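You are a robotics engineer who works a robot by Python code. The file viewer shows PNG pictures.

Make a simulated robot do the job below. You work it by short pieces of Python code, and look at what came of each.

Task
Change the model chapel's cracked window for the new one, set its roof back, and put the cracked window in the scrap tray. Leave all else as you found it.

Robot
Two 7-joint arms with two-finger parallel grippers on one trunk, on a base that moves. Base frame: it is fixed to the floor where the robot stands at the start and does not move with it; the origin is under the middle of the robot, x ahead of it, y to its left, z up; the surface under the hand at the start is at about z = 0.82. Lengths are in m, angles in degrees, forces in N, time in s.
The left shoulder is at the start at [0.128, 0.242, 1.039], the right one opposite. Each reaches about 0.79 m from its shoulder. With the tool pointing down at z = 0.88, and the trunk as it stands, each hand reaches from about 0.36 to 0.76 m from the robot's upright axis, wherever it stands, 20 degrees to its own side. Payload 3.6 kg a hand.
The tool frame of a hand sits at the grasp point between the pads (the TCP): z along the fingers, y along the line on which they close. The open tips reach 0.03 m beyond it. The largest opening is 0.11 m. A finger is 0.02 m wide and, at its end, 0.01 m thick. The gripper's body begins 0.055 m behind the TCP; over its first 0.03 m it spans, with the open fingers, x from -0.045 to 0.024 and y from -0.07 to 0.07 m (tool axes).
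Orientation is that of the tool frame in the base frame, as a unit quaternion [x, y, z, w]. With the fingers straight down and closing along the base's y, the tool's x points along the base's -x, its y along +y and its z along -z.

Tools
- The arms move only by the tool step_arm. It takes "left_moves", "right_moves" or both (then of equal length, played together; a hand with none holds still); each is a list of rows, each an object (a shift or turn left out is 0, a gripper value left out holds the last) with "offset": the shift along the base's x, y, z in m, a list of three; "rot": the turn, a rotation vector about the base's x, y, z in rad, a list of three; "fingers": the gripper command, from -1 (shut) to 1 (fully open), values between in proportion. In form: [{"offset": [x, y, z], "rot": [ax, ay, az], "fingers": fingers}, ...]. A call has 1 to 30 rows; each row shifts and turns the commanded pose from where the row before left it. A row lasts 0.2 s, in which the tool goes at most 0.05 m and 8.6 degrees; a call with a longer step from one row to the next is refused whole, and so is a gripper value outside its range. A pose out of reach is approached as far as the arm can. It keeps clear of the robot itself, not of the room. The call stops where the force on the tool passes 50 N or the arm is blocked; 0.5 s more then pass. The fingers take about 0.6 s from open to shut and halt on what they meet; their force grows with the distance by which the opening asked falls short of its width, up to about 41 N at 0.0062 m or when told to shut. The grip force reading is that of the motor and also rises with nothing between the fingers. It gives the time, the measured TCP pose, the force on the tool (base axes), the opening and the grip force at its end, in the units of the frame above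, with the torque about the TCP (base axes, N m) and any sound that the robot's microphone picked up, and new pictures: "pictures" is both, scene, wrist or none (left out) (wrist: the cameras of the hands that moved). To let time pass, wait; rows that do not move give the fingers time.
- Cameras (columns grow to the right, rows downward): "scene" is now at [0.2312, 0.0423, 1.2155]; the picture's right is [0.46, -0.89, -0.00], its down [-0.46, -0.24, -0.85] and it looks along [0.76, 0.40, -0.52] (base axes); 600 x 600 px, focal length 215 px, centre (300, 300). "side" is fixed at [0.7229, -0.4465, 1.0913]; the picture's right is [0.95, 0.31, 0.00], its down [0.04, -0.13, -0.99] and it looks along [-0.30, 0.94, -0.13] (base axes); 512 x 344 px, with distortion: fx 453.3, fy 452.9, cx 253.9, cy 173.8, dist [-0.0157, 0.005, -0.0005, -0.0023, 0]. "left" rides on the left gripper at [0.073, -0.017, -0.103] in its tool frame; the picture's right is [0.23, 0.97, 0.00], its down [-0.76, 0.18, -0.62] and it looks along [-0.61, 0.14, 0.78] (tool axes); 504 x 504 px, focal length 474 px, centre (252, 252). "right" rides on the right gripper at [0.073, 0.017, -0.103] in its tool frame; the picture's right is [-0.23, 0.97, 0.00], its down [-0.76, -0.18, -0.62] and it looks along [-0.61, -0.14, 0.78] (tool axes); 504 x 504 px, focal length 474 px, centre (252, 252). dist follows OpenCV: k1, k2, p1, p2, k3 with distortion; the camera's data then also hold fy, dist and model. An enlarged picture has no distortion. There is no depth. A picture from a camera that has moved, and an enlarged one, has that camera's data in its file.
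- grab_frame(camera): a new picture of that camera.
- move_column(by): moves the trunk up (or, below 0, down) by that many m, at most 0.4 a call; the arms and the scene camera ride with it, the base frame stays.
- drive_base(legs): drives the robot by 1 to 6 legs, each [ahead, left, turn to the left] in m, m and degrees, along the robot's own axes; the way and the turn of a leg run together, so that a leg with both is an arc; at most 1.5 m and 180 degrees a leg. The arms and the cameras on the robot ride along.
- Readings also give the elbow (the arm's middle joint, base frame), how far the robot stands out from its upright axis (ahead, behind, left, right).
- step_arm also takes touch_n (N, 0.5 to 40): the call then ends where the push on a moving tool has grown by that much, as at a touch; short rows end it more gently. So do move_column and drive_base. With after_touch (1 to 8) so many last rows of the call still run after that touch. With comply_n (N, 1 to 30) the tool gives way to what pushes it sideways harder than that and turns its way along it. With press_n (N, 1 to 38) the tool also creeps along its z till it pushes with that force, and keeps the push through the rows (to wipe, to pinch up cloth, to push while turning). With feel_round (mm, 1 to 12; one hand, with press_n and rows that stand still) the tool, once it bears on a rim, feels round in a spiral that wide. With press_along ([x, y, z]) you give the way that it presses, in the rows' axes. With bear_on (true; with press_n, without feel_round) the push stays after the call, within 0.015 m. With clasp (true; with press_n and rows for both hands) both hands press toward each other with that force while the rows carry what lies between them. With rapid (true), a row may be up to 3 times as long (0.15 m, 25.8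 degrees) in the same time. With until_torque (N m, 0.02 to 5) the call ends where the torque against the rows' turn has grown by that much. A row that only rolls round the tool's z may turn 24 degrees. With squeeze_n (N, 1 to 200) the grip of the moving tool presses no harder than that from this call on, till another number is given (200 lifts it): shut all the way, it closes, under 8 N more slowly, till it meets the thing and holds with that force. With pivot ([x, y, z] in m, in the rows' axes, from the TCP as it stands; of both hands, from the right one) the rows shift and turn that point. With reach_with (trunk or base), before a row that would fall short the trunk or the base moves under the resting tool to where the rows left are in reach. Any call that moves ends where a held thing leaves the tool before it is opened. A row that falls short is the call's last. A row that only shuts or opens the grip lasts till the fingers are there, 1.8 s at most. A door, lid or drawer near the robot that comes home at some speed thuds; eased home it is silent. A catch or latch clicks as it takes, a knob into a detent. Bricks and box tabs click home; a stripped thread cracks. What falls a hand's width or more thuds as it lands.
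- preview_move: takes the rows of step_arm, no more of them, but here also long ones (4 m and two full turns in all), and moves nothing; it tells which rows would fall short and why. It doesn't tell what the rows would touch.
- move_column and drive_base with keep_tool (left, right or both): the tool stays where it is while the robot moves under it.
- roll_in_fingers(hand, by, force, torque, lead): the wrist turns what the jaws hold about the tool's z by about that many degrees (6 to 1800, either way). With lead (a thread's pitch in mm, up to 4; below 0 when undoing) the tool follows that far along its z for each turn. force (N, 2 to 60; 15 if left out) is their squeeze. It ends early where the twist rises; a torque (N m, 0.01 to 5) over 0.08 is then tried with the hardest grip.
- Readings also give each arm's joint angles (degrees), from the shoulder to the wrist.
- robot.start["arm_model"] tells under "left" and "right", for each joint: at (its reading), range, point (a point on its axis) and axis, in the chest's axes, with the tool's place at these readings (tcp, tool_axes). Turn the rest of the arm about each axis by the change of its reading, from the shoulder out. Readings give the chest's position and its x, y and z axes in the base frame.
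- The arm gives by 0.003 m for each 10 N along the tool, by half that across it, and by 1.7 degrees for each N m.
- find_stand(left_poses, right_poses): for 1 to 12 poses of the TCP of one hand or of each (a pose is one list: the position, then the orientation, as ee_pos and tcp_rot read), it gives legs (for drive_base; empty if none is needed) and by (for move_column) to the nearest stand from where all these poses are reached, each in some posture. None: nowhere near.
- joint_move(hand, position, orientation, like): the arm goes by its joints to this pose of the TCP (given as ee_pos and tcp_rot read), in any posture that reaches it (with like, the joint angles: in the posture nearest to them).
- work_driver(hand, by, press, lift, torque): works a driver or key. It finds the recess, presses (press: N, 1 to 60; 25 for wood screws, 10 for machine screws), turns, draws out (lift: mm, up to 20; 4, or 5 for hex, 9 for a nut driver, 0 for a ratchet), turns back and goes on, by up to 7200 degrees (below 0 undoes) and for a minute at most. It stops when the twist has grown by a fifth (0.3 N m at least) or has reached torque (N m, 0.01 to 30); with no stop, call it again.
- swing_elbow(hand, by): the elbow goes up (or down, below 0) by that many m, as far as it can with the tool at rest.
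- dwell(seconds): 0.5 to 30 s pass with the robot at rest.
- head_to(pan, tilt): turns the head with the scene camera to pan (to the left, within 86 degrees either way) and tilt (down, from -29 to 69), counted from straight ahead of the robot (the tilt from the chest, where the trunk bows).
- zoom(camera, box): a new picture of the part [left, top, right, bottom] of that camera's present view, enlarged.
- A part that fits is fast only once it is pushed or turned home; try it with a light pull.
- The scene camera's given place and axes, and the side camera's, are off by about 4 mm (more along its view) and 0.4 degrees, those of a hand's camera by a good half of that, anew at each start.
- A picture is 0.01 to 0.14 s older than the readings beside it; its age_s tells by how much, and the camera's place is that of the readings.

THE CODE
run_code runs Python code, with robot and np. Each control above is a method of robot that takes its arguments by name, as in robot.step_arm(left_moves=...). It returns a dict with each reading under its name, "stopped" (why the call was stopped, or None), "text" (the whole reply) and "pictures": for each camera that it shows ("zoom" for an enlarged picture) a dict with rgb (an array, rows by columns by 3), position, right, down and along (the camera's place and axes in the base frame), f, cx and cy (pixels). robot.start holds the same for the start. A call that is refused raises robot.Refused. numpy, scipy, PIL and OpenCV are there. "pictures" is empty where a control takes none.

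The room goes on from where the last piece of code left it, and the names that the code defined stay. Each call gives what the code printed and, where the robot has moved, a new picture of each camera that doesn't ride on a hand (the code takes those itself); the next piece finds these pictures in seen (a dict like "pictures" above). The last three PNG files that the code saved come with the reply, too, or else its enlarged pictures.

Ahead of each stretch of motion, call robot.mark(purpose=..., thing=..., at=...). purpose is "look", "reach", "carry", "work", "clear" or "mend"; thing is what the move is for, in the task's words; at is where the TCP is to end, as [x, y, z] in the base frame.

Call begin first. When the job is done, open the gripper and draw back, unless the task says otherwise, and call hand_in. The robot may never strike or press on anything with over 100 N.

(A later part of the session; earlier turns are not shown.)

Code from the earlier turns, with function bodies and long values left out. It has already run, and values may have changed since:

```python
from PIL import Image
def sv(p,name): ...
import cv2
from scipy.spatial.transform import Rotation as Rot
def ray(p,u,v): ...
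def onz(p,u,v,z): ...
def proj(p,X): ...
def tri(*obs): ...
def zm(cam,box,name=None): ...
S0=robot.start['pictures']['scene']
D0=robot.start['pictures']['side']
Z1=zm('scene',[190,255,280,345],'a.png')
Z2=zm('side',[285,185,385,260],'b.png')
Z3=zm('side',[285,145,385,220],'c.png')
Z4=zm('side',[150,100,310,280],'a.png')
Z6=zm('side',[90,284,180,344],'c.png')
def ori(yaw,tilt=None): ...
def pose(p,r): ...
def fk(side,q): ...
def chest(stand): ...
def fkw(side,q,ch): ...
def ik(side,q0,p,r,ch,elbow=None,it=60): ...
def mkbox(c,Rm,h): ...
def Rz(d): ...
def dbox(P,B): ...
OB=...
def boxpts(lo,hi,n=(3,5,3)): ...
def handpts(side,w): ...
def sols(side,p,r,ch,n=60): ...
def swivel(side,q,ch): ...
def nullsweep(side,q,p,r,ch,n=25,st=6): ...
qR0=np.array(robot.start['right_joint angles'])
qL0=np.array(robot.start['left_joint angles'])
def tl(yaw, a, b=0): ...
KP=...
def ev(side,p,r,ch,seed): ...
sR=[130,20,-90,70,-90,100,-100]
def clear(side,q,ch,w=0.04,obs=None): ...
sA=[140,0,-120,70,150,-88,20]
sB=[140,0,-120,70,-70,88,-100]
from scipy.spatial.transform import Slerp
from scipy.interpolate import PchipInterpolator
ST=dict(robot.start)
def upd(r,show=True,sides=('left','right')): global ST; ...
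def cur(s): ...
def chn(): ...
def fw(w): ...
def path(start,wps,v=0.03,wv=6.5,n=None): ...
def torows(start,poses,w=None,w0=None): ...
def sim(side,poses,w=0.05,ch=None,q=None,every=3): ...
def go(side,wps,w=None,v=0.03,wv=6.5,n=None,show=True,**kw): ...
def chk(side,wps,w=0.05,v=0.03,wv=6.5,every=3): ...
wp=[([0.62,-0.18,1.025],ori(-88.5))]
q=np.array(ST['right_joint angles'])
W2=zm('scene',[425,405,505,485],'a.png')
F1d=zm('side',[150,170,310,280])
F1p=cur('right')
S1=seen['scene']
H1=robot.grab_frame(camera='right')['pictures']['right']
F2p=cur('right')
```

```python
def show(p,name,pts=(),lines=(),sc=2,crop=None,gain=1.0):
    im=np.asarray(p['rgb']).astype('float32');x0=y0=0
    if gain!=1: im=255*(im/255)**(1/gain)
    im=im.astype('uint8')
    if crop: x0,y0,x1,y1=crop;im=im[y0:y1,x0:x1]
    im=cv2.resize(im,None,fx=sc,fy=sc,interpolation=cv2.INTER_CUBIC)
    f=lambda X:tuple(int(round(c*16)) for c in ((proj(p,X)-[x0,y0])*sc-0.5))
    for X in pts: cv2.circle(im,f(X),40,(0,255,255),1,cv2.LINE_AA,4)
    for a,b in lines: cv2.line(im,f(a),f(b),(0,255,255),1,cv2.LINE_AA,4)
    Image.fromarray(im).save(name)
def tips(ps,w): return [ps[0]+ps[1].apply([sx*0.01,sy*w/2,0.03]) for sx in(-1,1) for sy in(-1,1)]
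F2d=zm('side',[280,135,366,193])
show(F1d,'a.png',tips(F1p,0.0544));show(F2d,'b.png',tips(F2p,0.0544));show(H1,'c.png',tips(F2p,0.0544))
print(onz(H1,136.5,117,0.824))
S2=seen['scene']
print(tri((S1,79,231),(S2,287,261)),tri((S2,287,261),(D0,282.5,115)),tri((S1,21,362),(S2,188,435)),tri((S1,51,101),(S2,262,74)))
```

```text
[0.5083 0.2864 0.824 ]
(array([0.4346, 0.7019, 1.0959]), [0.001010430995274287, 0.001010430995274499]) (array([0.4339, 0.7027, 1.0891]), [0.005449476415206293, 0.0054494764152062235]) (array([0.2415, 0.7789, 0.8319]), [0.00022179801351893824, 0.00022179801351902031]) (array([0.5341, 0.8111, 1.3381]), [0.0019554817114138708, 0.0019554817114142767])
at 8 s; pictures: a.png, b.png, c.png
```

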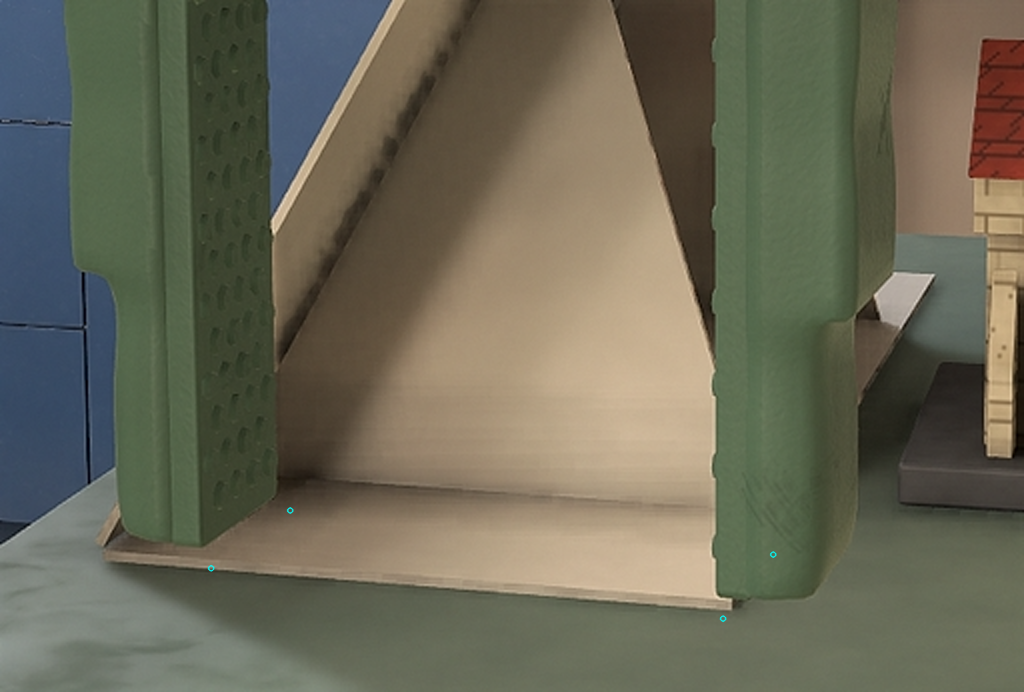

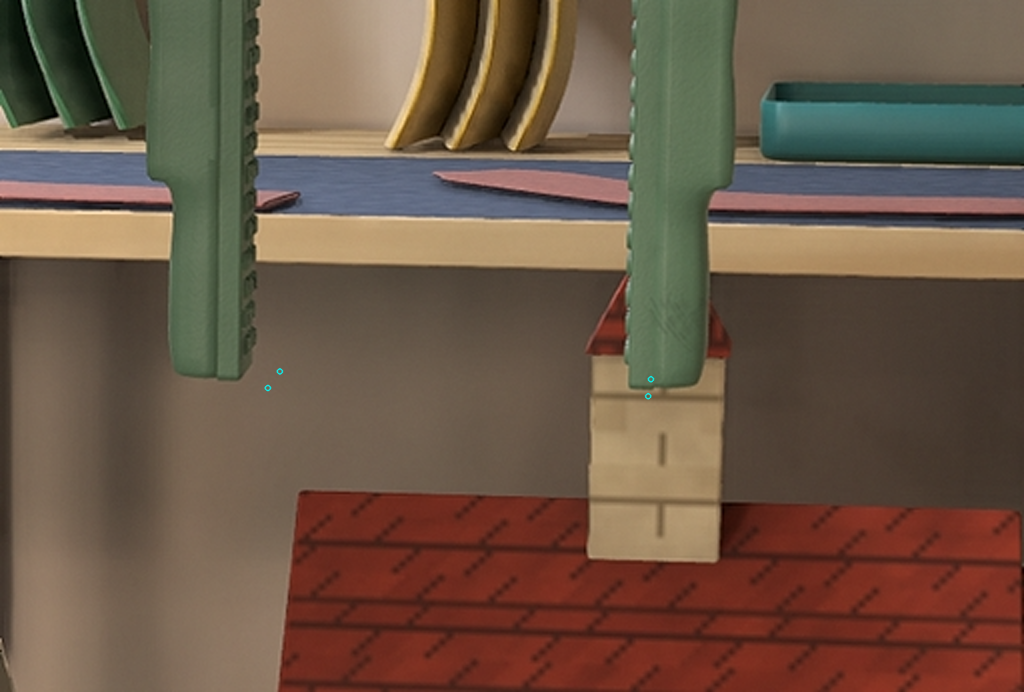

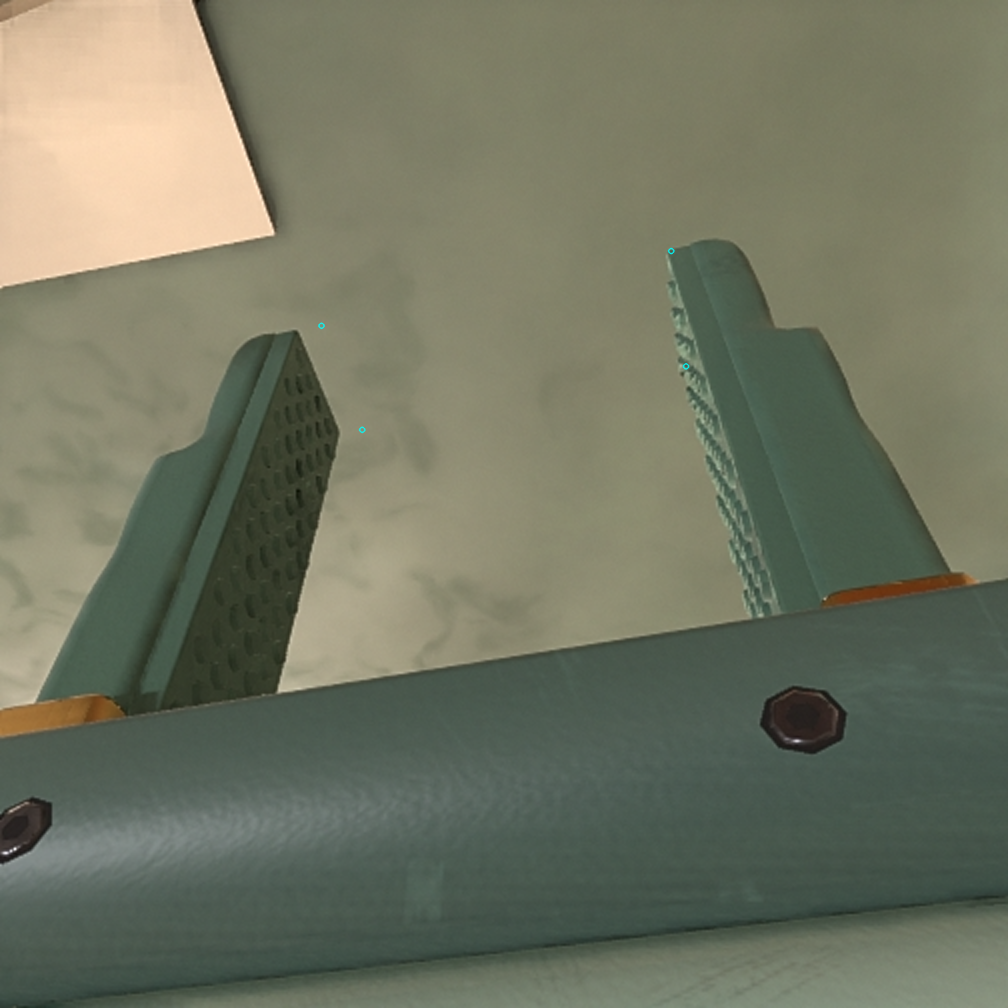

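```python
from scipy.optimize import least_squares
PAR={};SIG={};PRI={}
def par(n,v,s=1.0): PAR[n]=np.atleast_1d(np.array(v,float));PRI[n]=PAR[n].copy();SIG[n]=np.ones_like(PAR[n])*s
for c,k in (('side',1),('scene',1),('right',0.6),('left',0.6)):
    par(c+'_t',[0,0,0],np.array([0.003,0.003,0.005])*k);par(c+'_r',[0,0,0],np.radians(0.35)*k)
def cor(p,cam,P=None):
    P=P or PAR;A=np.c_[p['right'],p['down'],p['along']];q=dict(p);q['position']=np.array(p['position'])+A@P[cam+'_t']
    B=A@Rot.from_rotvec(P[cam+'_r']).as_matrix();q['right'],q['down'],q['along']=B.T;return q
OBS=[]
def ob(cam,p,u,v,fn,sig=1.0,sc=1,tag=''):
    u/=sc;v/=sc
    if p.get('dist') is not None:
        o,d=ray(p,u,v);u,v=proj(p,o+d)
    OBS.append((cam,{k:x for k,x in p.items() if k!='rgb'},np.array([u,v]),fn,sig,tag))
def solve(verbose=True):
    ks=list(PAR);sz=np.cumsum([0]+[len(PAR[k]) for k in ks])
    un=lambda x:{k:x[sz[i]:sz[i+1]] for i,k in enumerate(ks)}
    def res(x):
        P=un(x);return np.concatenate([(proj(cor(p,c,P),fn(P))-uv)/s for c,p,uv,fn,s,t in OBS]+[(P[k]-PRI[k])/SIG[k] for k in ks])
    s=least_squares(res,np.concatenate([PAR[k] for k in ks]),x_scale=0.001,loss='soft_l1');PAR.update(un(s.x))
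    sd=un(np.sqrt(np.diag(np.linalg.pinv(s.jac.T@s.jac))))
    if verbose:
        for k in ks: print(k,PAR[k],'+-',sd[k])
    for c,p,uv,fn,sg,t in OBS:
        e=proj(cor(p,c),fn(PAR))-uv
        if np.abs(e).max()>2*sg: print('res',c,t,uv,e.round(1))
par('tip',[0.0095,0.0005,0.03],0.001)
tipf=lambda ps,w,sx,sy:(lambda P:ps[0]+ps[1].apply([sx*P['tip'][0],sy*(w/2+P['tip'][1]),P['tip'][2]]))
ob('side',F1d,201,545,tipf(F1p,.0544,-1,-1),2,2);ob('side',F1d,276,494,tipf(F1p,.0544,1,-1),2,2);ob('side',F1d,716,597,tipf(F1p,.0544,-1,1),2,2)
ob('side',F2d,239,380,tipf(F2p,.0544,-1,-1),1.5,2);ob('side',F2d,630,388,tipf(F2p,.0544,-1,1),1.5,2)
ob('right',H1,297,330,tipf(F2p,.0544,1,-1),1,2);ob('right',H1,339,433,tipf(F2p,.0544,-1,-1),1,2);ob('right',H1,669,249,tipf(F2p,.0544,1,1),1,2)
par('ch',[0.605,0.471,0.113]);par('zt',0.822,0.005);par('base',[-0.08,0.073,0.065,0.013]);par('roof',[0.0615,0.045,0.91,0.928,0.966]);par('stp',[0.011,0.992,1.016,0.0],np.array([1,1,1,0.002]))
def CH(P,x,y,z): c,s=np.cos(P['ch'][2]),np.sin(P['ch'][2]);return np.array([P['ch'][0]+c*x-s*y,P['ch'][1]+s*x+c*y,z])
bs=lambda i,sy,top:(lambda P:CH(P,P['base'][i],sy*P['base'][2],P['zt'][0]+top*P['base'][3]))
rf=lambda sx,sy,k:(lambda P:CH(P,sx*P['roof'][0],sy*P['roof'][1],P['roof'][k]))
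for fn,a,b in [(bs(0,-1,1),(292,533),(57,273)),(bs(0,-1,0),(293,557),(57,299)),(bs(1,-1,1),(484,333),(427,293)),(bs(1,-1,0),(484,358),(427,320))]:
    ob('scene',Z1,*a,fn,2.5);ob('side',Z2,*b,fn,1.5)
ob('side',Z2,87,196.5,bs(0,1,1),1.5);ob('side',Z2,412,211.5,bs(1,1,1),1.5)
for fn,a,b in [(rf(1,-1,3),(411,170),(399,256)),(rf(1,0,4),(311,75),(398,151))]:
    ob('scene',Z1,*a,fn,1.5);ob('side',Z3,*b,fn,1)
ob('side',Z3,107,244.5,rf(-1,-1,3));ob('side',Z3,118.5,143.5,rf(-1,0,4))
ob('side',Z3,258.5,38,lambda P:CH(P,P['stp'][3],0,P['stp'][2]))
ob('side',Z3,231.5,91,lambda P:CH(P,P['stp'][3]-P['stp'][0],-P['stp'][0],P['stp'][1]));ob('side',Z3,282.5,92.5,lambda P:CH(P,P['stp'][3]+P['stp'][0],-P['stp'][0],P['stp'][1]))
par('c1',[0.51,0.286,0.824]);ob('right',H1,275,234,lambda P:P['c1'],1,2);ob('scene',S0,264,358,lambda P:P['c1'],1);ob('side',F1d,731,600,lambda P:P['c1'],1,2)
par('c2',[0.434,0.70,1.09]);ob('scene',S1,76,231,lambda P:P['c2'],1);ob('scene',S2,287,261,lambda P:P['c2'],1);ob('side',Z4,353,27,lambda P:P['c2'],2)
par('nw',[0.49,-0.093,0.902,0.09]);par('wd',[0.0023,0.0255])
def NW(P,x,y,z): c,s=np.cos(P['nw'][3]),np.sin(P['nw'][3]);return np.array([P['nw'][0]+c*x-s*y,P['nw'][1]+s*x+c*y,P['nw'][2]+z])
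nw=lambda sx,sy:(lambda P:NW(P,sx*P['wd'][0],sy*P['wd'][1],0))
for fn,a,b in [(nw(-1,-1),(492,227),(156,236)),(nw(1,-1),(486,202),(182,237)),(nw(-1,1),(163,118),(305,105)),(nw(1,1),(162,93),(328,107))]:
    ob('scene',W2,*a,fn,1.5);ob('side',Z6,*b,fn,1.5)
solve()
```

```text
side_t [ 0.0009 -0.0001 -0.0069] +- [0.0009 0.0015 0.0036]
side_r [-0.0007  0.002   0.0002] +- [0.0017 0.0017 0.0022]
scene_t [-0.001   0.0042  0.0056] +- [0.0024 0.0029 0.002 ]
scene_r [-0.0071  0.0023 -0.0003] +- [0.0048 0.0033 0.0031]
right_t [ 0.0021 -0.0004  0.0035] +- [0.0005 0.0009 0.0019]
right_r [-0.0002 -0.0001  0.0004] +- [0.0035 0.0032 0.0032]
left_t [0. 0. 0.] +- [0.0018 0.0018 0.003 ]
left_r [-0. -0. -0.] +- [0.0037 0.0037 0.0037]
tip [0.0097 0.001  0.0293] +- [0.0002 0.0003 0.0011]
ch [0.6057 0.4719 0.112 ] +- [0.0006 0.0028 0.0044]
zt [0.8208] +- [0.0018]
base [-0.0798  0.0749  0.0657  0.0119] +- [0.0006 0.0006 0.001  0.0006]
roof [0.0613 0.0456 0.91   0.9222 0.9601] +- [0.0004 0.0011 1.     0.0015 0.0014]
stp [ 0.011   0.9862  1.0089 -0.    ] +- [0.0003 0.0013 0.0013 0.0004]
c1 [0.5115 0.2852 0.8238] +- [0.0008 0.0009 0.0017]
c2 [0.4318 0.7005 1.0877] +- [0.0023 0.003  0.0021]
nw [ 0.4874 -0.0903  0.8982  0.0818] +- [0.0012 0.002  0.0015 0.0061]
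wd [0.0023 0.026 ] +- [0.0001 0.0002]
at 8 s; pictures: none, as the robot has not moved
```

```python
yawc=np.degrees(PAR['ch'][2]);RG=ori(yawc-90)
wp=[(CH(PAR,0,-0.06,1.015),RG),(CH(PAR,0,-0.006,1.003),RG)]
q=chk('right',wp)
robot.mark(purpose='reach',thing='roof',at=[0.606,0.472,0.995])
go('right',wp)
H2=robot.grab_frame(camera='right')['pictures']['right'];F3p=cur('right')
F3d=zm('side',[290,145,380,205])
def chlines(P,dz=0):
    L=[]
    for sx in(-1,1):
        for sy in(-1,1): L.append((rf(sx,sy,3)(P),rf(sx,0,4)(P)))
    L+=[(rf(-1,s,k)(P),rf(1,s,k)(P)) for s,k in((-1,3),(1,3),(0,4))]
    L+=[(bs(0,-1,1)(P),bs(0,1,1)(P)),(bs(1,-1,1)(P),bs(1,1,1)(P)),(bs(0,-1,1)(P),bs(1,-1,1)(P)),(bs(0,1,1)(P),bs(1,1,1)(P))]
    return L
pts=[x for l in chlines(PAR) for x in l]+[CH(PAR,0,0,PAR['stp'][2])]
show(cor(H2,'right'),'a.png',pts);show(cor(F3d,'side'),'b.png',tips(F3p,0.0564))
```

```text
7 rows
2 [0.61  0.384 1.02 ] [ 133.   15. -106.   58. -104.  118.  -90.] e0.000 sw20 {'card': (0.066, 0.071), 'shelf': (0.089, 0.066)}
5 [0.608 0.457 1.005] [ 130.    3. -105.   47. -104.  118.  -88.] e0.000 sw22 {'card': (0.038, 0.077), 'chapel': (0.238, 0.065)}
6 [0.606 0.466 1.003] [ 130.    2. -105.   46. -104.  118.  -88.] e0.000 sw22 {'card': (0.036, 0.076), 'chapel': (0.236, 0.063)}
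every row is in reach
time: 9.4
right_ee_pos: [0.6065, 0.4658, 1.0013]
right_tcp_rot: [0.665, 0.747, 0.002, -0.001]
right_contact_force: [-0.3, 0.1, 0.1]
right_ft_torque: [-0.01, -0.05, 0.0]
right_grip_width: 0.0544
right_grip_force: 0.1
right_joint angles: [130.3, 2.0, -105.2, 47.1, -103.1, 117.1, -87.5]
right_elbow: [0.3975, 0.2701, 1.1531]
right joints allow a turn about the tool's z of: [280.0, -80.0]
trunk travel left (down, up): [-0.158, 0.605]
robot x, y, heading: [-0.0423, 0.454, 5.2]
stands out: [0.703, 0.28, 0.532, 0.302]
chest position: [0.0671, 0.4649, 1.0456]
chest axes: [[0.9492, 0.0858, -0.3028], [-0.0901, 0.9959, -0.0003], [0.3015, 0.0275, 0.9531]]
head pan, tilt: [27.6, 31.5]
at 9 s; pictures: scene, side, a.png, b.png
```

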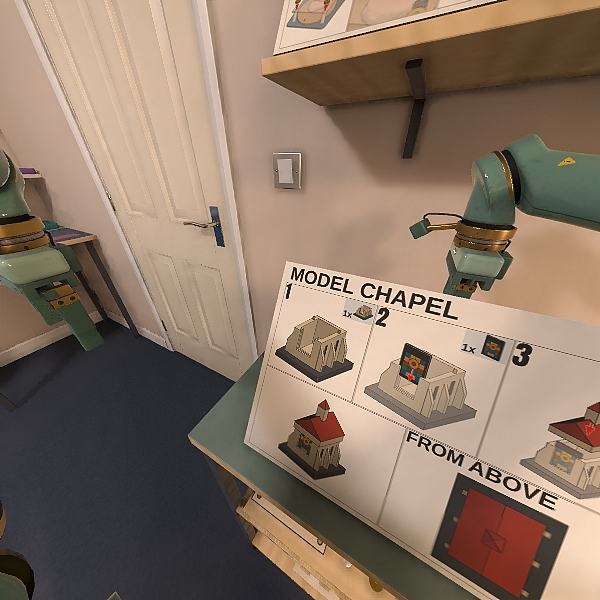

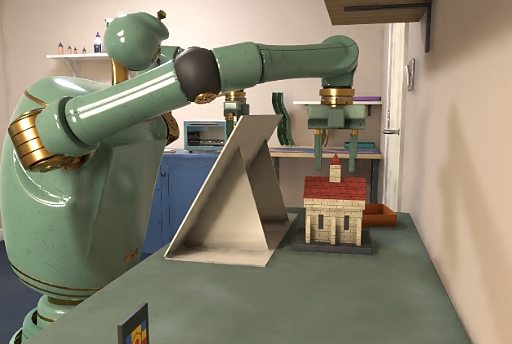

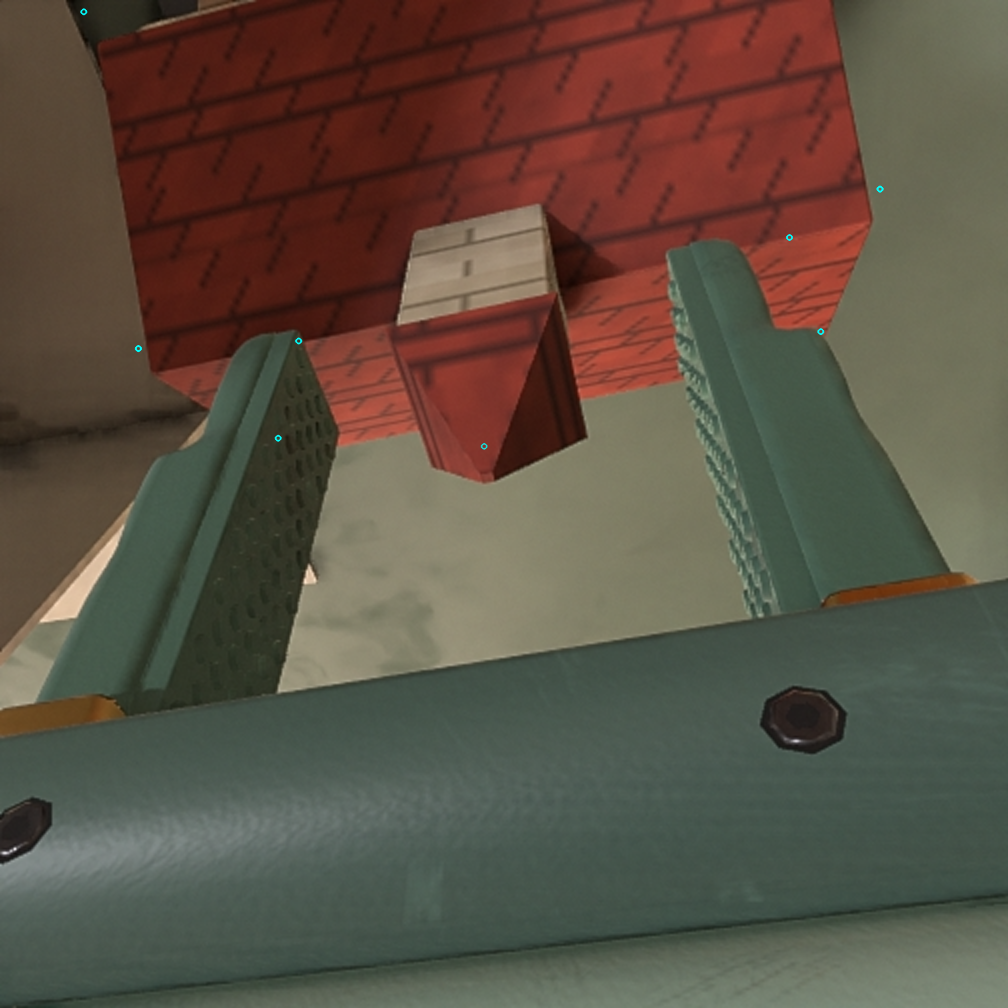

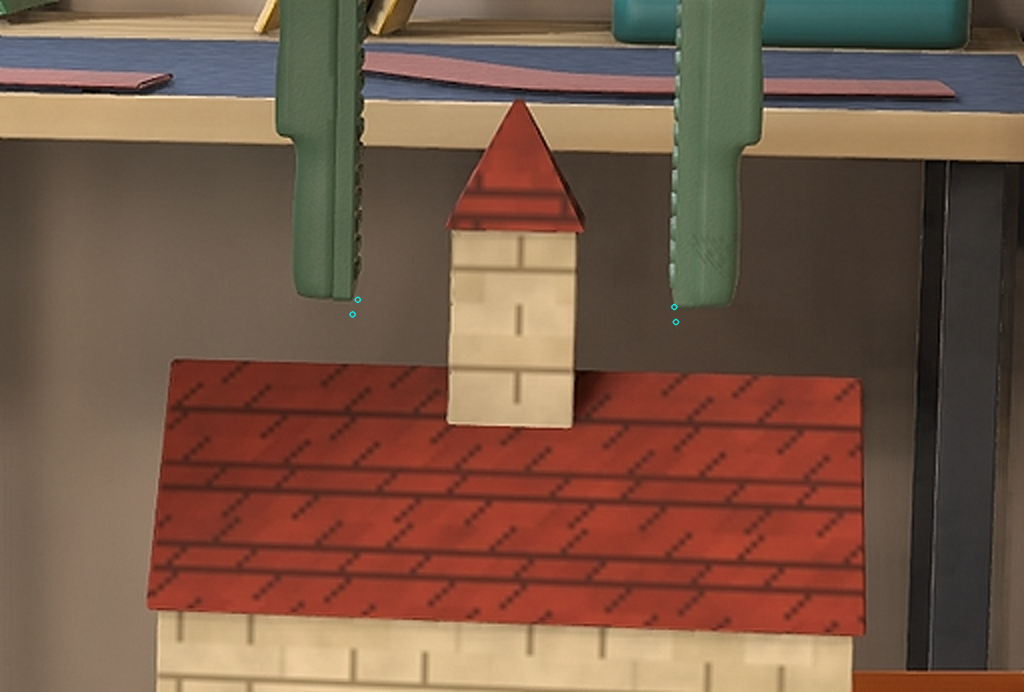

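```python
ob('right',H2,150,373,rf(-1,0,4),1.5,2);ob('right',H2,872,219,rf(1,0,4),1.5,2);ob('right',H2,98,44,rf(-1,1,3),1.5,2)
ob('right',H2,487,479,lambda P:CH(P,P['stp'][3],0,P['stp'][2]),2,2)
ob('side',F3d,352,300,tipf(F3p,.0544,-1,-1),1.5,2);ob('side',F3d,676,306,tipf(F3p,.0544,-1,1),1.5,2)
ob('right',H2,317,582,lambda P:P['c1'],1,2)
solve()
```

```text
side_t [ 0.0014 -0.0009 -0.0088] +- [0.0007 0.0014 0.003 ]
side_r [-0.0023  0.0008  0.0007] +- [0.0014 0.0013 0.0021]
scene_t [0.001  0.005  0.0065] +- [0.0022 0.0029 0.0017]
scene_r [-0.007   0.004  -0.0006] +- [0.0049 0.0033 0.0032]
right_t [ 0.0022 -0.0005  0.0029] +- [0.0005 0.0008 0.0013]
right_r [-0.0011  0.0002  0.0001] +- [0.0034 0.0029 0.0027]
left_t [ 0. -0.  0.] +- [0.0018 0.0018 0.003 ]
left_r [ 0.  0. -0.] +- [0.0037 0.0037 0.0037]
tip [0.0098 0.0011 0.0294] +- [0.0002 0.0002 0.0011]
ch [0.6059 0.4672 0.1136] +- [0.0003 0.0004 0.0035]
zt [0.821] +- [0.0014]
base [-0.0795  0.0748  0.0651  0.0118] +- [0.0005 0.0006 0.0009 0.0006]
roof [0.0611 0.0453 0.91   0.9222 0.96  ] +- [0.0003 0.0006 1.     0.0012 0.0012]
stp [0.011  0.986  1.0087 0.    ] +- [0.0003 0.0012 0.0012 0.0003]
c1 [0.5112 0.2847 0.8229] +- [0.0007 0.0009 0.0014]
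c2 [0.4333 0.698  1.0864] +- [0.0021 0.0029 0.0021]
nw [ 0.4877 -0.092   0.8984  0.081 ] +- [0.0011 0.0019 0.0014 0.0061]
wd [0.0023 0.0259] +- [0.0001 0.0002]
res side  [176. 150.] [0.9 3.3]
res side  [338. 153.] [0.8 4. ]
at 9 s; pictures: none, as the robot has not moved
```

```python
REF0=zm('side',[290,195,380,255])
robot.mark(purpose='reach',thing='roof',at=[0.606,0.467,0.9935])
r=upd(robot.step_arm(right_moves=[{'offset':[-0.0003,0.0007,-0.004],'fingers':fw(0.036)},{'offset':[-0.0002,0.0006,-0.004]},{'fingers':-1},{},{}],squeeze_n=28),sides=('right',))
ROOF_ON=cur('right');ROOF_Q=ST['right_joint angles']
H3=robot.grab_frame(camera='right')['pictures']['right']
REF1=zm('side',[290,145,380,205]);REF2=zm('side',[290,195,380,255])
robot.mark(purpose='carry',thing='roof',at=[0.606,0.467,1.018])
r=upd(robot.step_arm(right_moves=[{'offset':[0,0,0.002]}]*3+[{'offset':[0,0,0.0045]}]*4,touch_n=12),sides=('right',))
H4=robot.grab_frame(camera='right')['pictures']['right']
Image.fromarray(np.hstack([H3['rgb'],H4['rgb']])).save('a.png')
E1=zm('side',[280,145,395,258]);E2=zm('side',[290,185,380,245]);show(E1,'b.png');show(E2,'c.png')
```

```text
time: 11.1
right_ee_pos: [0.6049, 0.4662, 0.9947]
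right_tcp_rot: [0.666, 0.746, 0.001, -0.001]
right_contact_force: [-0.3, -0.8, 0.1]
right_mean force: [-0.04, 0.42, 0.57]
right_ft_torque: [0.08, -0.1, 0.03]
right_grip_width: 0.033
right_grip_force: 24.1
right_joint angles: [129.6, 2.4, -104.9, 48.2, -103.2, 116.1, -86.0]
right_elbow: [0.3973, 0.267, 1.1498]
right joints allow a turn about the tool's z of: [270.0, -80.0]
trunk travel left (down, up): [-0.158, 0.605]
robot x, y, heading: [-0.0423, 0.454, 5.2]
stands out: [0.702, 0.28, 0.531, 0.303]
chest position: [0.0671, 0.4649, 1.0455]
chest axes: [[0.9492, 0.0858, -0.3028], [-0.0901, 0.9959, -0.0002], [0.3016, 0.0275, 0.9531]]
head pan, tilt: [27.6, 31.5]
time: 13.0
right_ee_pos: [0.6048, 0.466, 1.0185]
right_tcp_rot: [0.666, 0.746, 0.001, -0.002]
right_contact_force: [0.8, 0.5, -2.5]
right_ft_torque: [0.0, 0.0, 0.01]
right_grip_width: 0.033
right_grip_force: 24.2
right_joint angles: [131.9, 0.4, -106.1, 43.7, -102.7, 119.8, -90.4]
right_elbow: [0.3916, 0.2756, 1.1597]
right joints allow a turn about the tool's z of: [270.0, -80.0]
trunk travel left (down, up): [-0.158, 0.605]
robot x, y, heading: [-0.0423, 0.454, 5.2]
stands out: [0.703, 0.28, 0.531, 0.301]
chest position: [0.0673, 0.4648, 1.0455]
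chest axes: [[0.9491, 0.0858, -0.303], [-0.0901, 0.9959, -0.0001], [0.3017, 0.0274, 0.953]]
head pan, tilt: [27.6, 31.5]
at 13 s; pictures: scene, side, a.png, b.png, c.png
```

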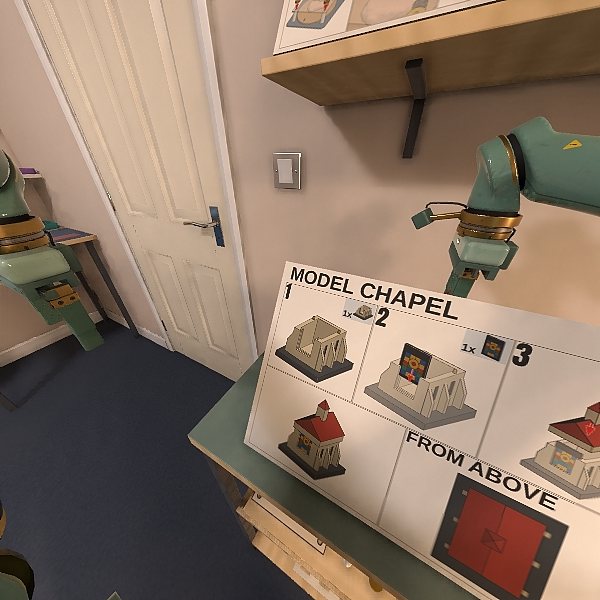

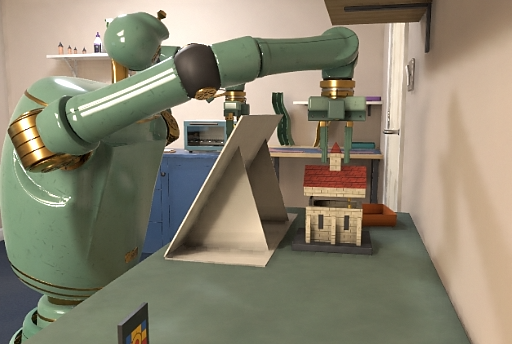

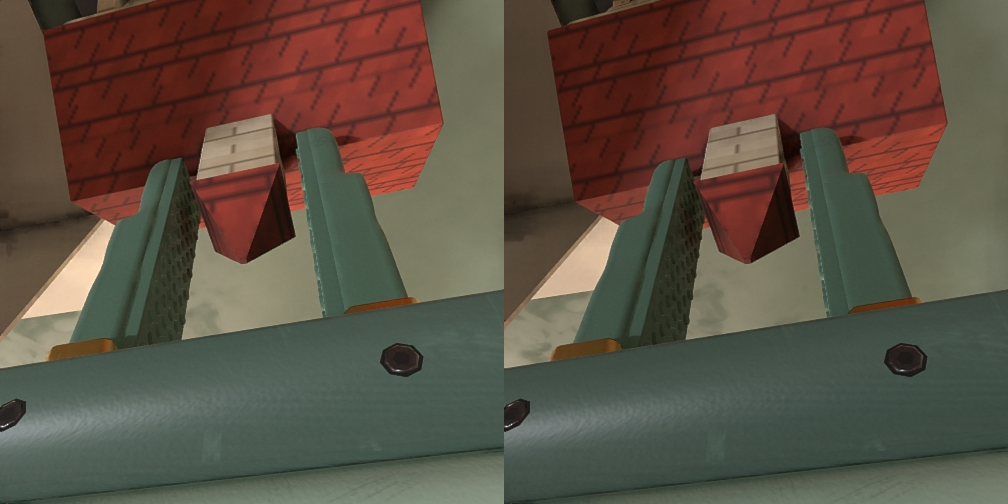

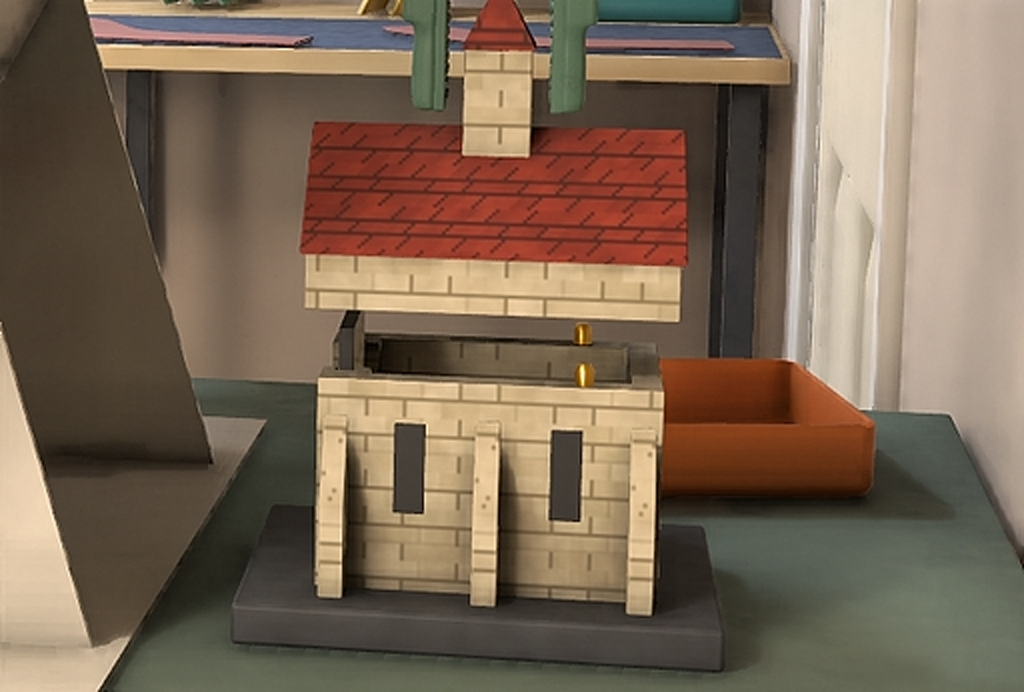

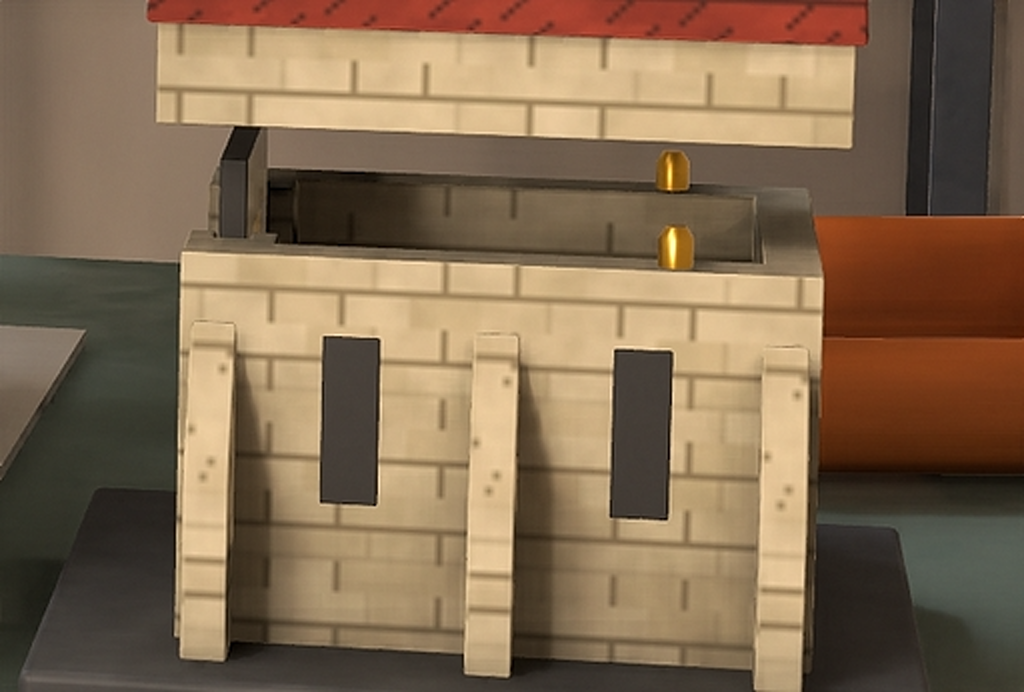

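```python
ob('side',Z3,393,297,lambda P:CH(P,P['roof'][0]-0.002,-P['roof'][1]+0.002,P['roof'][2]));solve(False);print(PAR['roof'])
RG=ROOF_ON[1];zd=ROOF_ON[0][2]-(PAR['roof'][2]-PAR['zt'][0]);print(zd)
wp=[([0.607,0.445,1.027],RG),([0.618,0.345,1.025],RG),([0.628,0.245,0.975],RG),([0.63,0.22,zd+0.010],RG)]
q=chk('right',wp,v=0.022)
robot.mark(purpose='carry',thing='roof',at=[0.63,0.22,float(zd)])
go('right',wp,v=0.022,show=False)
H5=robot.grab_frame(camera='right')['pictures']['right']
r=upd(robot.step_arm(right_moves=[{'offset':[0,0,-0.003]}]*2+[{'offset':[0,0,-0.001]}]*10,touch_n=3),sides=('right',))
H6=robot.grab_frame(camera='right')['pictures']['right']
Image.fromarray(np.hstack([H5['rgb'],H6['rgb']])).save('a.png')
E3=zm('side',[270,200,400,300]);show(E3,'b.png')
```

```text
res side  [176. 150.] [0.9 3.3]
res side  [338. 153.] [0.9 4. ]
[0.0612 0.0453 0.9039 0.9222 0.96  ]
0.9118294063692555
16 rows
2 [0.609 0.426 1.027] [ 133.    7. -106.   50. -103.  120.  -91.] e0.000 sw22 {'card': (0.057, 0.075), 'shelf': (0.082, 0.059)}
5 [0.616 0.363 1.026] [ 135.   17. -108.   57. -104.  119.  -94.] e0.000 sw20 {'card': (0.077, 0.075), 'shelf': (0.083, 0.06)}
8 [0.623 0.301 1.013] [ 135.   25. -110.   61. -104.  117.  -97.] e0.000 sw19 {'card': (0.095, 0.074), 'shelf': (0.095, 0.073)}
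11 [0.628 0.247 0.978] [ 132.   33. -111.   66. -106.  113.  -98.] e0.000 sw17 {}
14 [0.63  0.222 0.929] [ 127.   37. -110.   69. -106.  107.  -97.] e0.000 sw15 {'table': (0.203, 0.077)}
15 [0.63  0.22  0.922] [ 126.   37. -110.   69. -106.  106.  -96.] e0.000 sw15 {'table': (0.202, 0.07)}
every row is in reach
time: 18.9
right_ee_pos: [0.6303, 0.219, 0.9113]
right_tcp_rot: [0.666, 0.746, -0.001, 0.002]
right_contact_force: [-0.4, 0.2, -3.8]
right_ft_torque: [0.01, 0.0, 0.01]
right_grip_width: 0.033
right_grip_force: 23.6
right_joint angles: [125.8, 37.3, -110.8, 69.6, -106.2, 104.4, -94.9]
right_elbow: [0.3754, 0.0815, 1.1143]
right joints allow a turn about the tool's z of: [290.0, -70.0]
trunk travel left (down, up): [-0.158, 0.605]
robot x, y, heading: [-0.0423, 0.454, 5.2]
stands out: [0.705, 0.28, 0.531, 0.483]
chest position: [0.0677, 0.4633, 1.0441]
chest axes: [[0.9491, 0.0859, -0.3029], [-0.0901, 0.9959, 0.0001], [0.3017, 0.0272, 0.953]]
head pan, tilt: [27.6, 31.5]
stopped in row 9 (right hand): the force on the tool changed by as much as was asked; the commanded pose now lies on the row's line, as far along as the tool got
STOPPED stopped in row 9 (right hand): the force on the tool changed by as much as was asked; the commanded pose now lies on the row's line, as far along as the tool got
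at 19 s; pictures: scene, side, a.png, b.png
```

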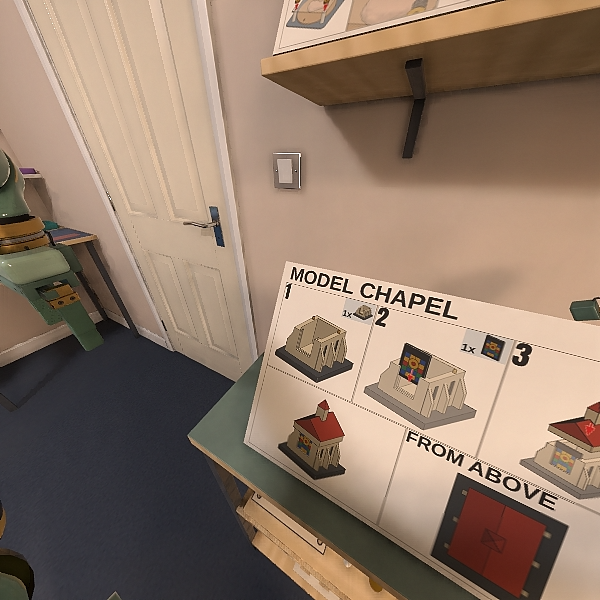

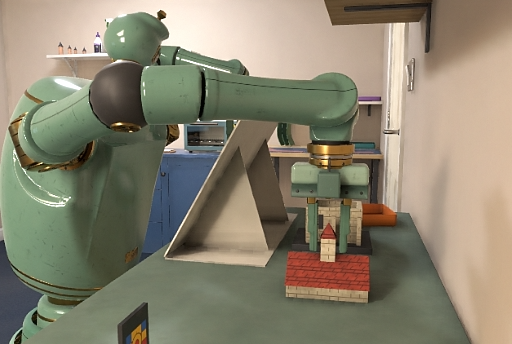

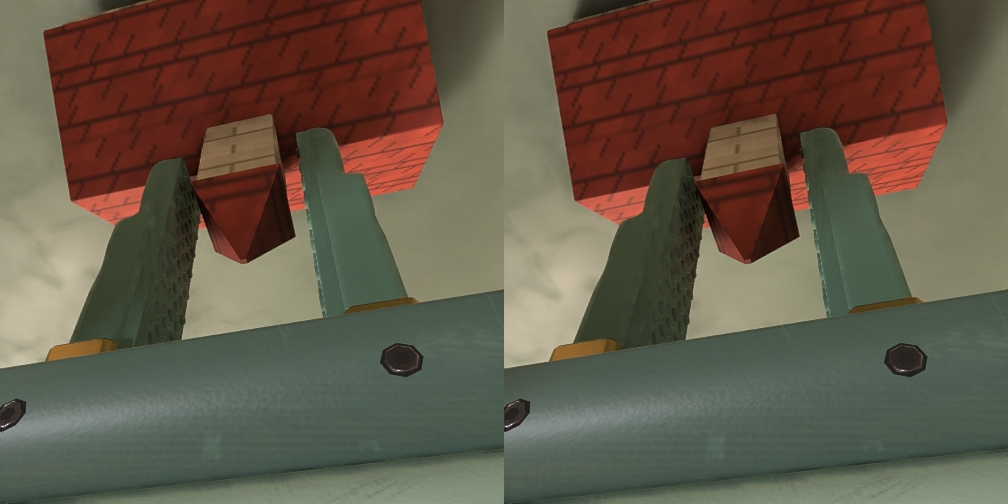

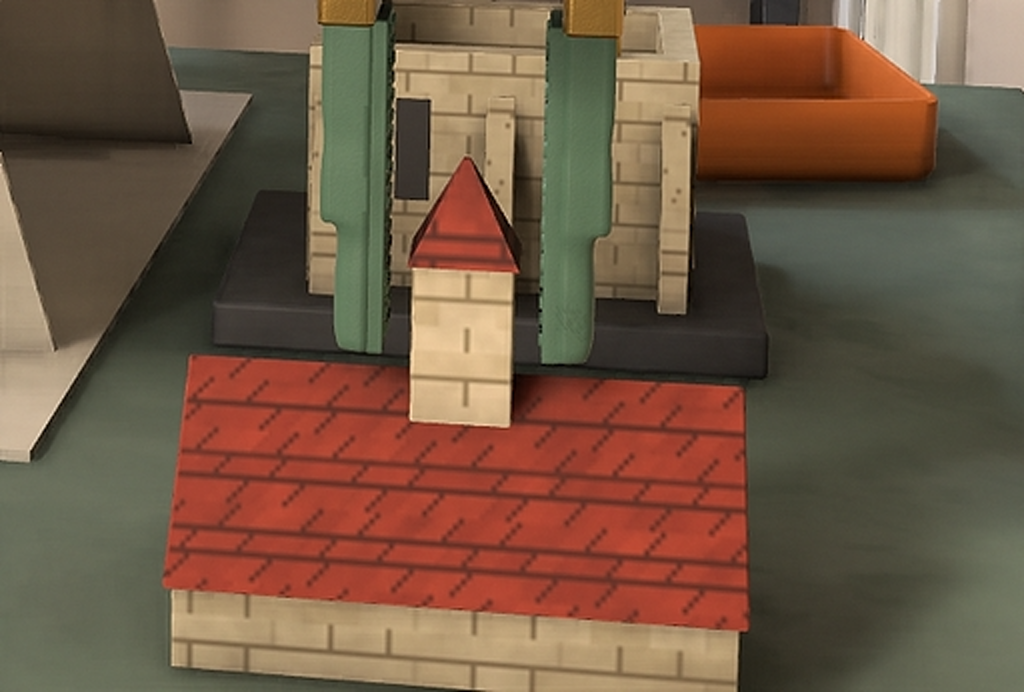

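```python
E4=zm('side',[280,255,380,322]);show(E4,'a.png')
c=cor(E4,'side')
ROOF_DN=cur('right');d=ROOF_DN[0]-ROOF_ON[0];print(d)
print(proj(c,rf(1,-1,3)(PAR)+d)*2,proj(c,rf(-1,-1,3)(PAR)+d)*2)
```

```text
[ 0.0254 -0.2472 -0.0834]
[920.8375 374.7885] [ 50.522  310.3612]
at 19 s; pictures: a.png
```

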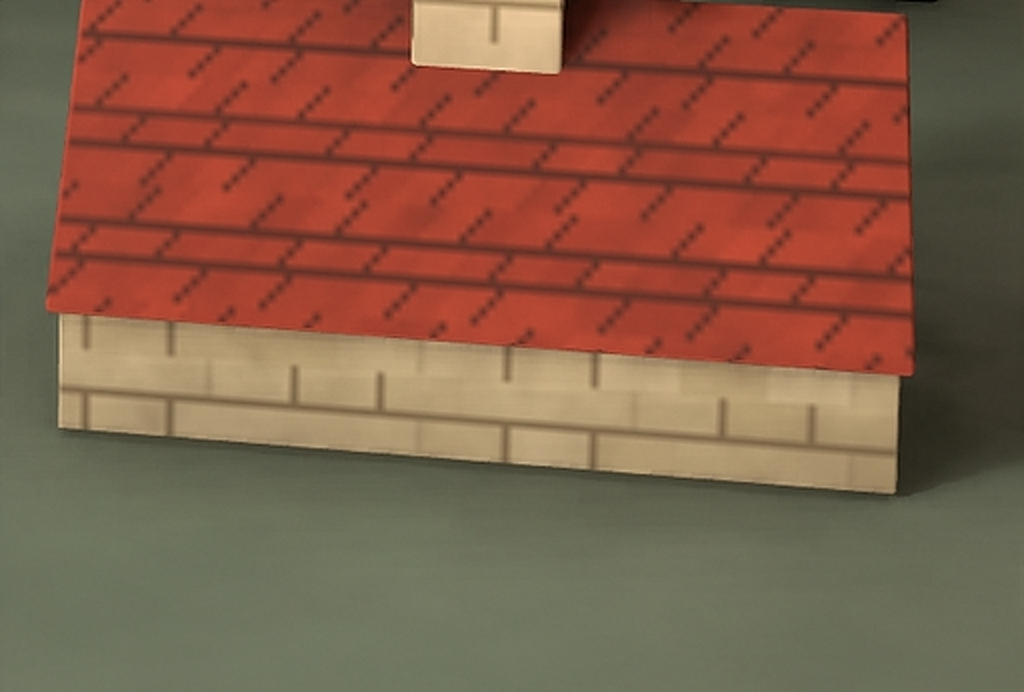

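```python
RN=ori(np.degrees(PAR['nw'][3])-90)
wp=[([0.632,0.20,0.922],RG),([0.625,0.13,0.96],RG),([0.51,-0.065,0.965],RN),([0.4877,-0.092,0.94],RN)]
q=chk('right',wp)
robot.mark(purpose='clear',thing='roof',at=[0.63,0.219,0.911])
r=upd(robot.step_arm(right_moves=[{'offset':[0,0,-0.0004]},{'fingers':fw(0.055)}]),False)
H7=robot.grab_frame(camera='right')['pictures']['right'];ROOF_DN=cur('right');print(ROOF_DN[0],ST['right_grip_width'])
E5=zm('side',[280,255,380,322])
robot.mark(purpose='reach',thing='new window',at=[0.4877,-0.092,0.94])
s=cur('right');rows=torows(s,path(s,wp));rows[7]['fingers']=fw(0.028)
r=upd(robot.step_arm(right_moves=rows),sides=('right',))
H8=robot.grab_frame(camera='right')['pictures']['right'];F4p=cur('right');w4=ST['right_grip_width']
H8z=zm('right',[140,20,360,240])
show(cor(H8z,'right'),'a.png',[nw(a,b)(PAR) for a in(-1,1) for b in(-1,1)],gain=1.3)
F4d=zm('side',[85,275,185,342]);show(cor(F4d,'side'),'b.png',tips(F4p,w4+0.002))
C1=zm('side',[290,185,378,244]);show(C1,'c.png',gain=1.3)
```

```text
15 rows
2 [0.63  0.169 0.943] [ 130.   41. -113.   67. -106.  109. -104.] e0.000 sw16 {}
5 [0.614 0.094 0.962] [ 135.   48. -117.   66. -108.  112. -114.] e0.000 sw14 {}
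8 [0.57  0.016 0.964] [ 142.   60. -122.   72. -112.  115. -121.] e0.000 sw10 {}
11 [ 0.518 -0.055  0.965] [ 152.   72. -128.   76. -120.  121. -131.] e0.000 sw4 {}
14 [ 0.488 -0.092  0.94 ] [ 156.   79. -131.   78. -125.  122. -135.] e0.000 sw-1 {}
every row is in reach
[0.6303 0.2202 0.9113] 0.055
time: 22.9
right_ee_pos: [0.489, -0.0915, 0.9401]
right_tcp_rot: [0.677, 0.736, 0.001, -0.001]
right_contact_force: [-1.0, 0.0, 0.3]
right_ft_torque: [0.03, 0.02, 0.02]
right_grip_width: 0.0285
right_grip_force: 0.2
right_joint angles: [147.6, 79.9, -120.9, 77.7, -128.8, 124.2, -136.7]
right_elbow: [0.2054, -0.0704, 1.0801]
right joints allow a turn about the tool's z of: [310.0, -40.0]
trunk travel left (down, up): [-0.158, 0.605]
robot x, y, heading: [-0.0423, 0.454, 5.2]
stands out: [0.538, 0.28, 0.531, 0.651]
chest position: [0.067, 0.4646, 1.0452]
chest axes: [[0.9494, 0.0859, -0.302], [-0.0901, 0.9959, 0.0], [0.3008, 0.0272, 0.9533]]
head pan, tilt: [27.6, 31.5]
at 23 s; pictures: scene, side, a.png, b.png, c.png
```

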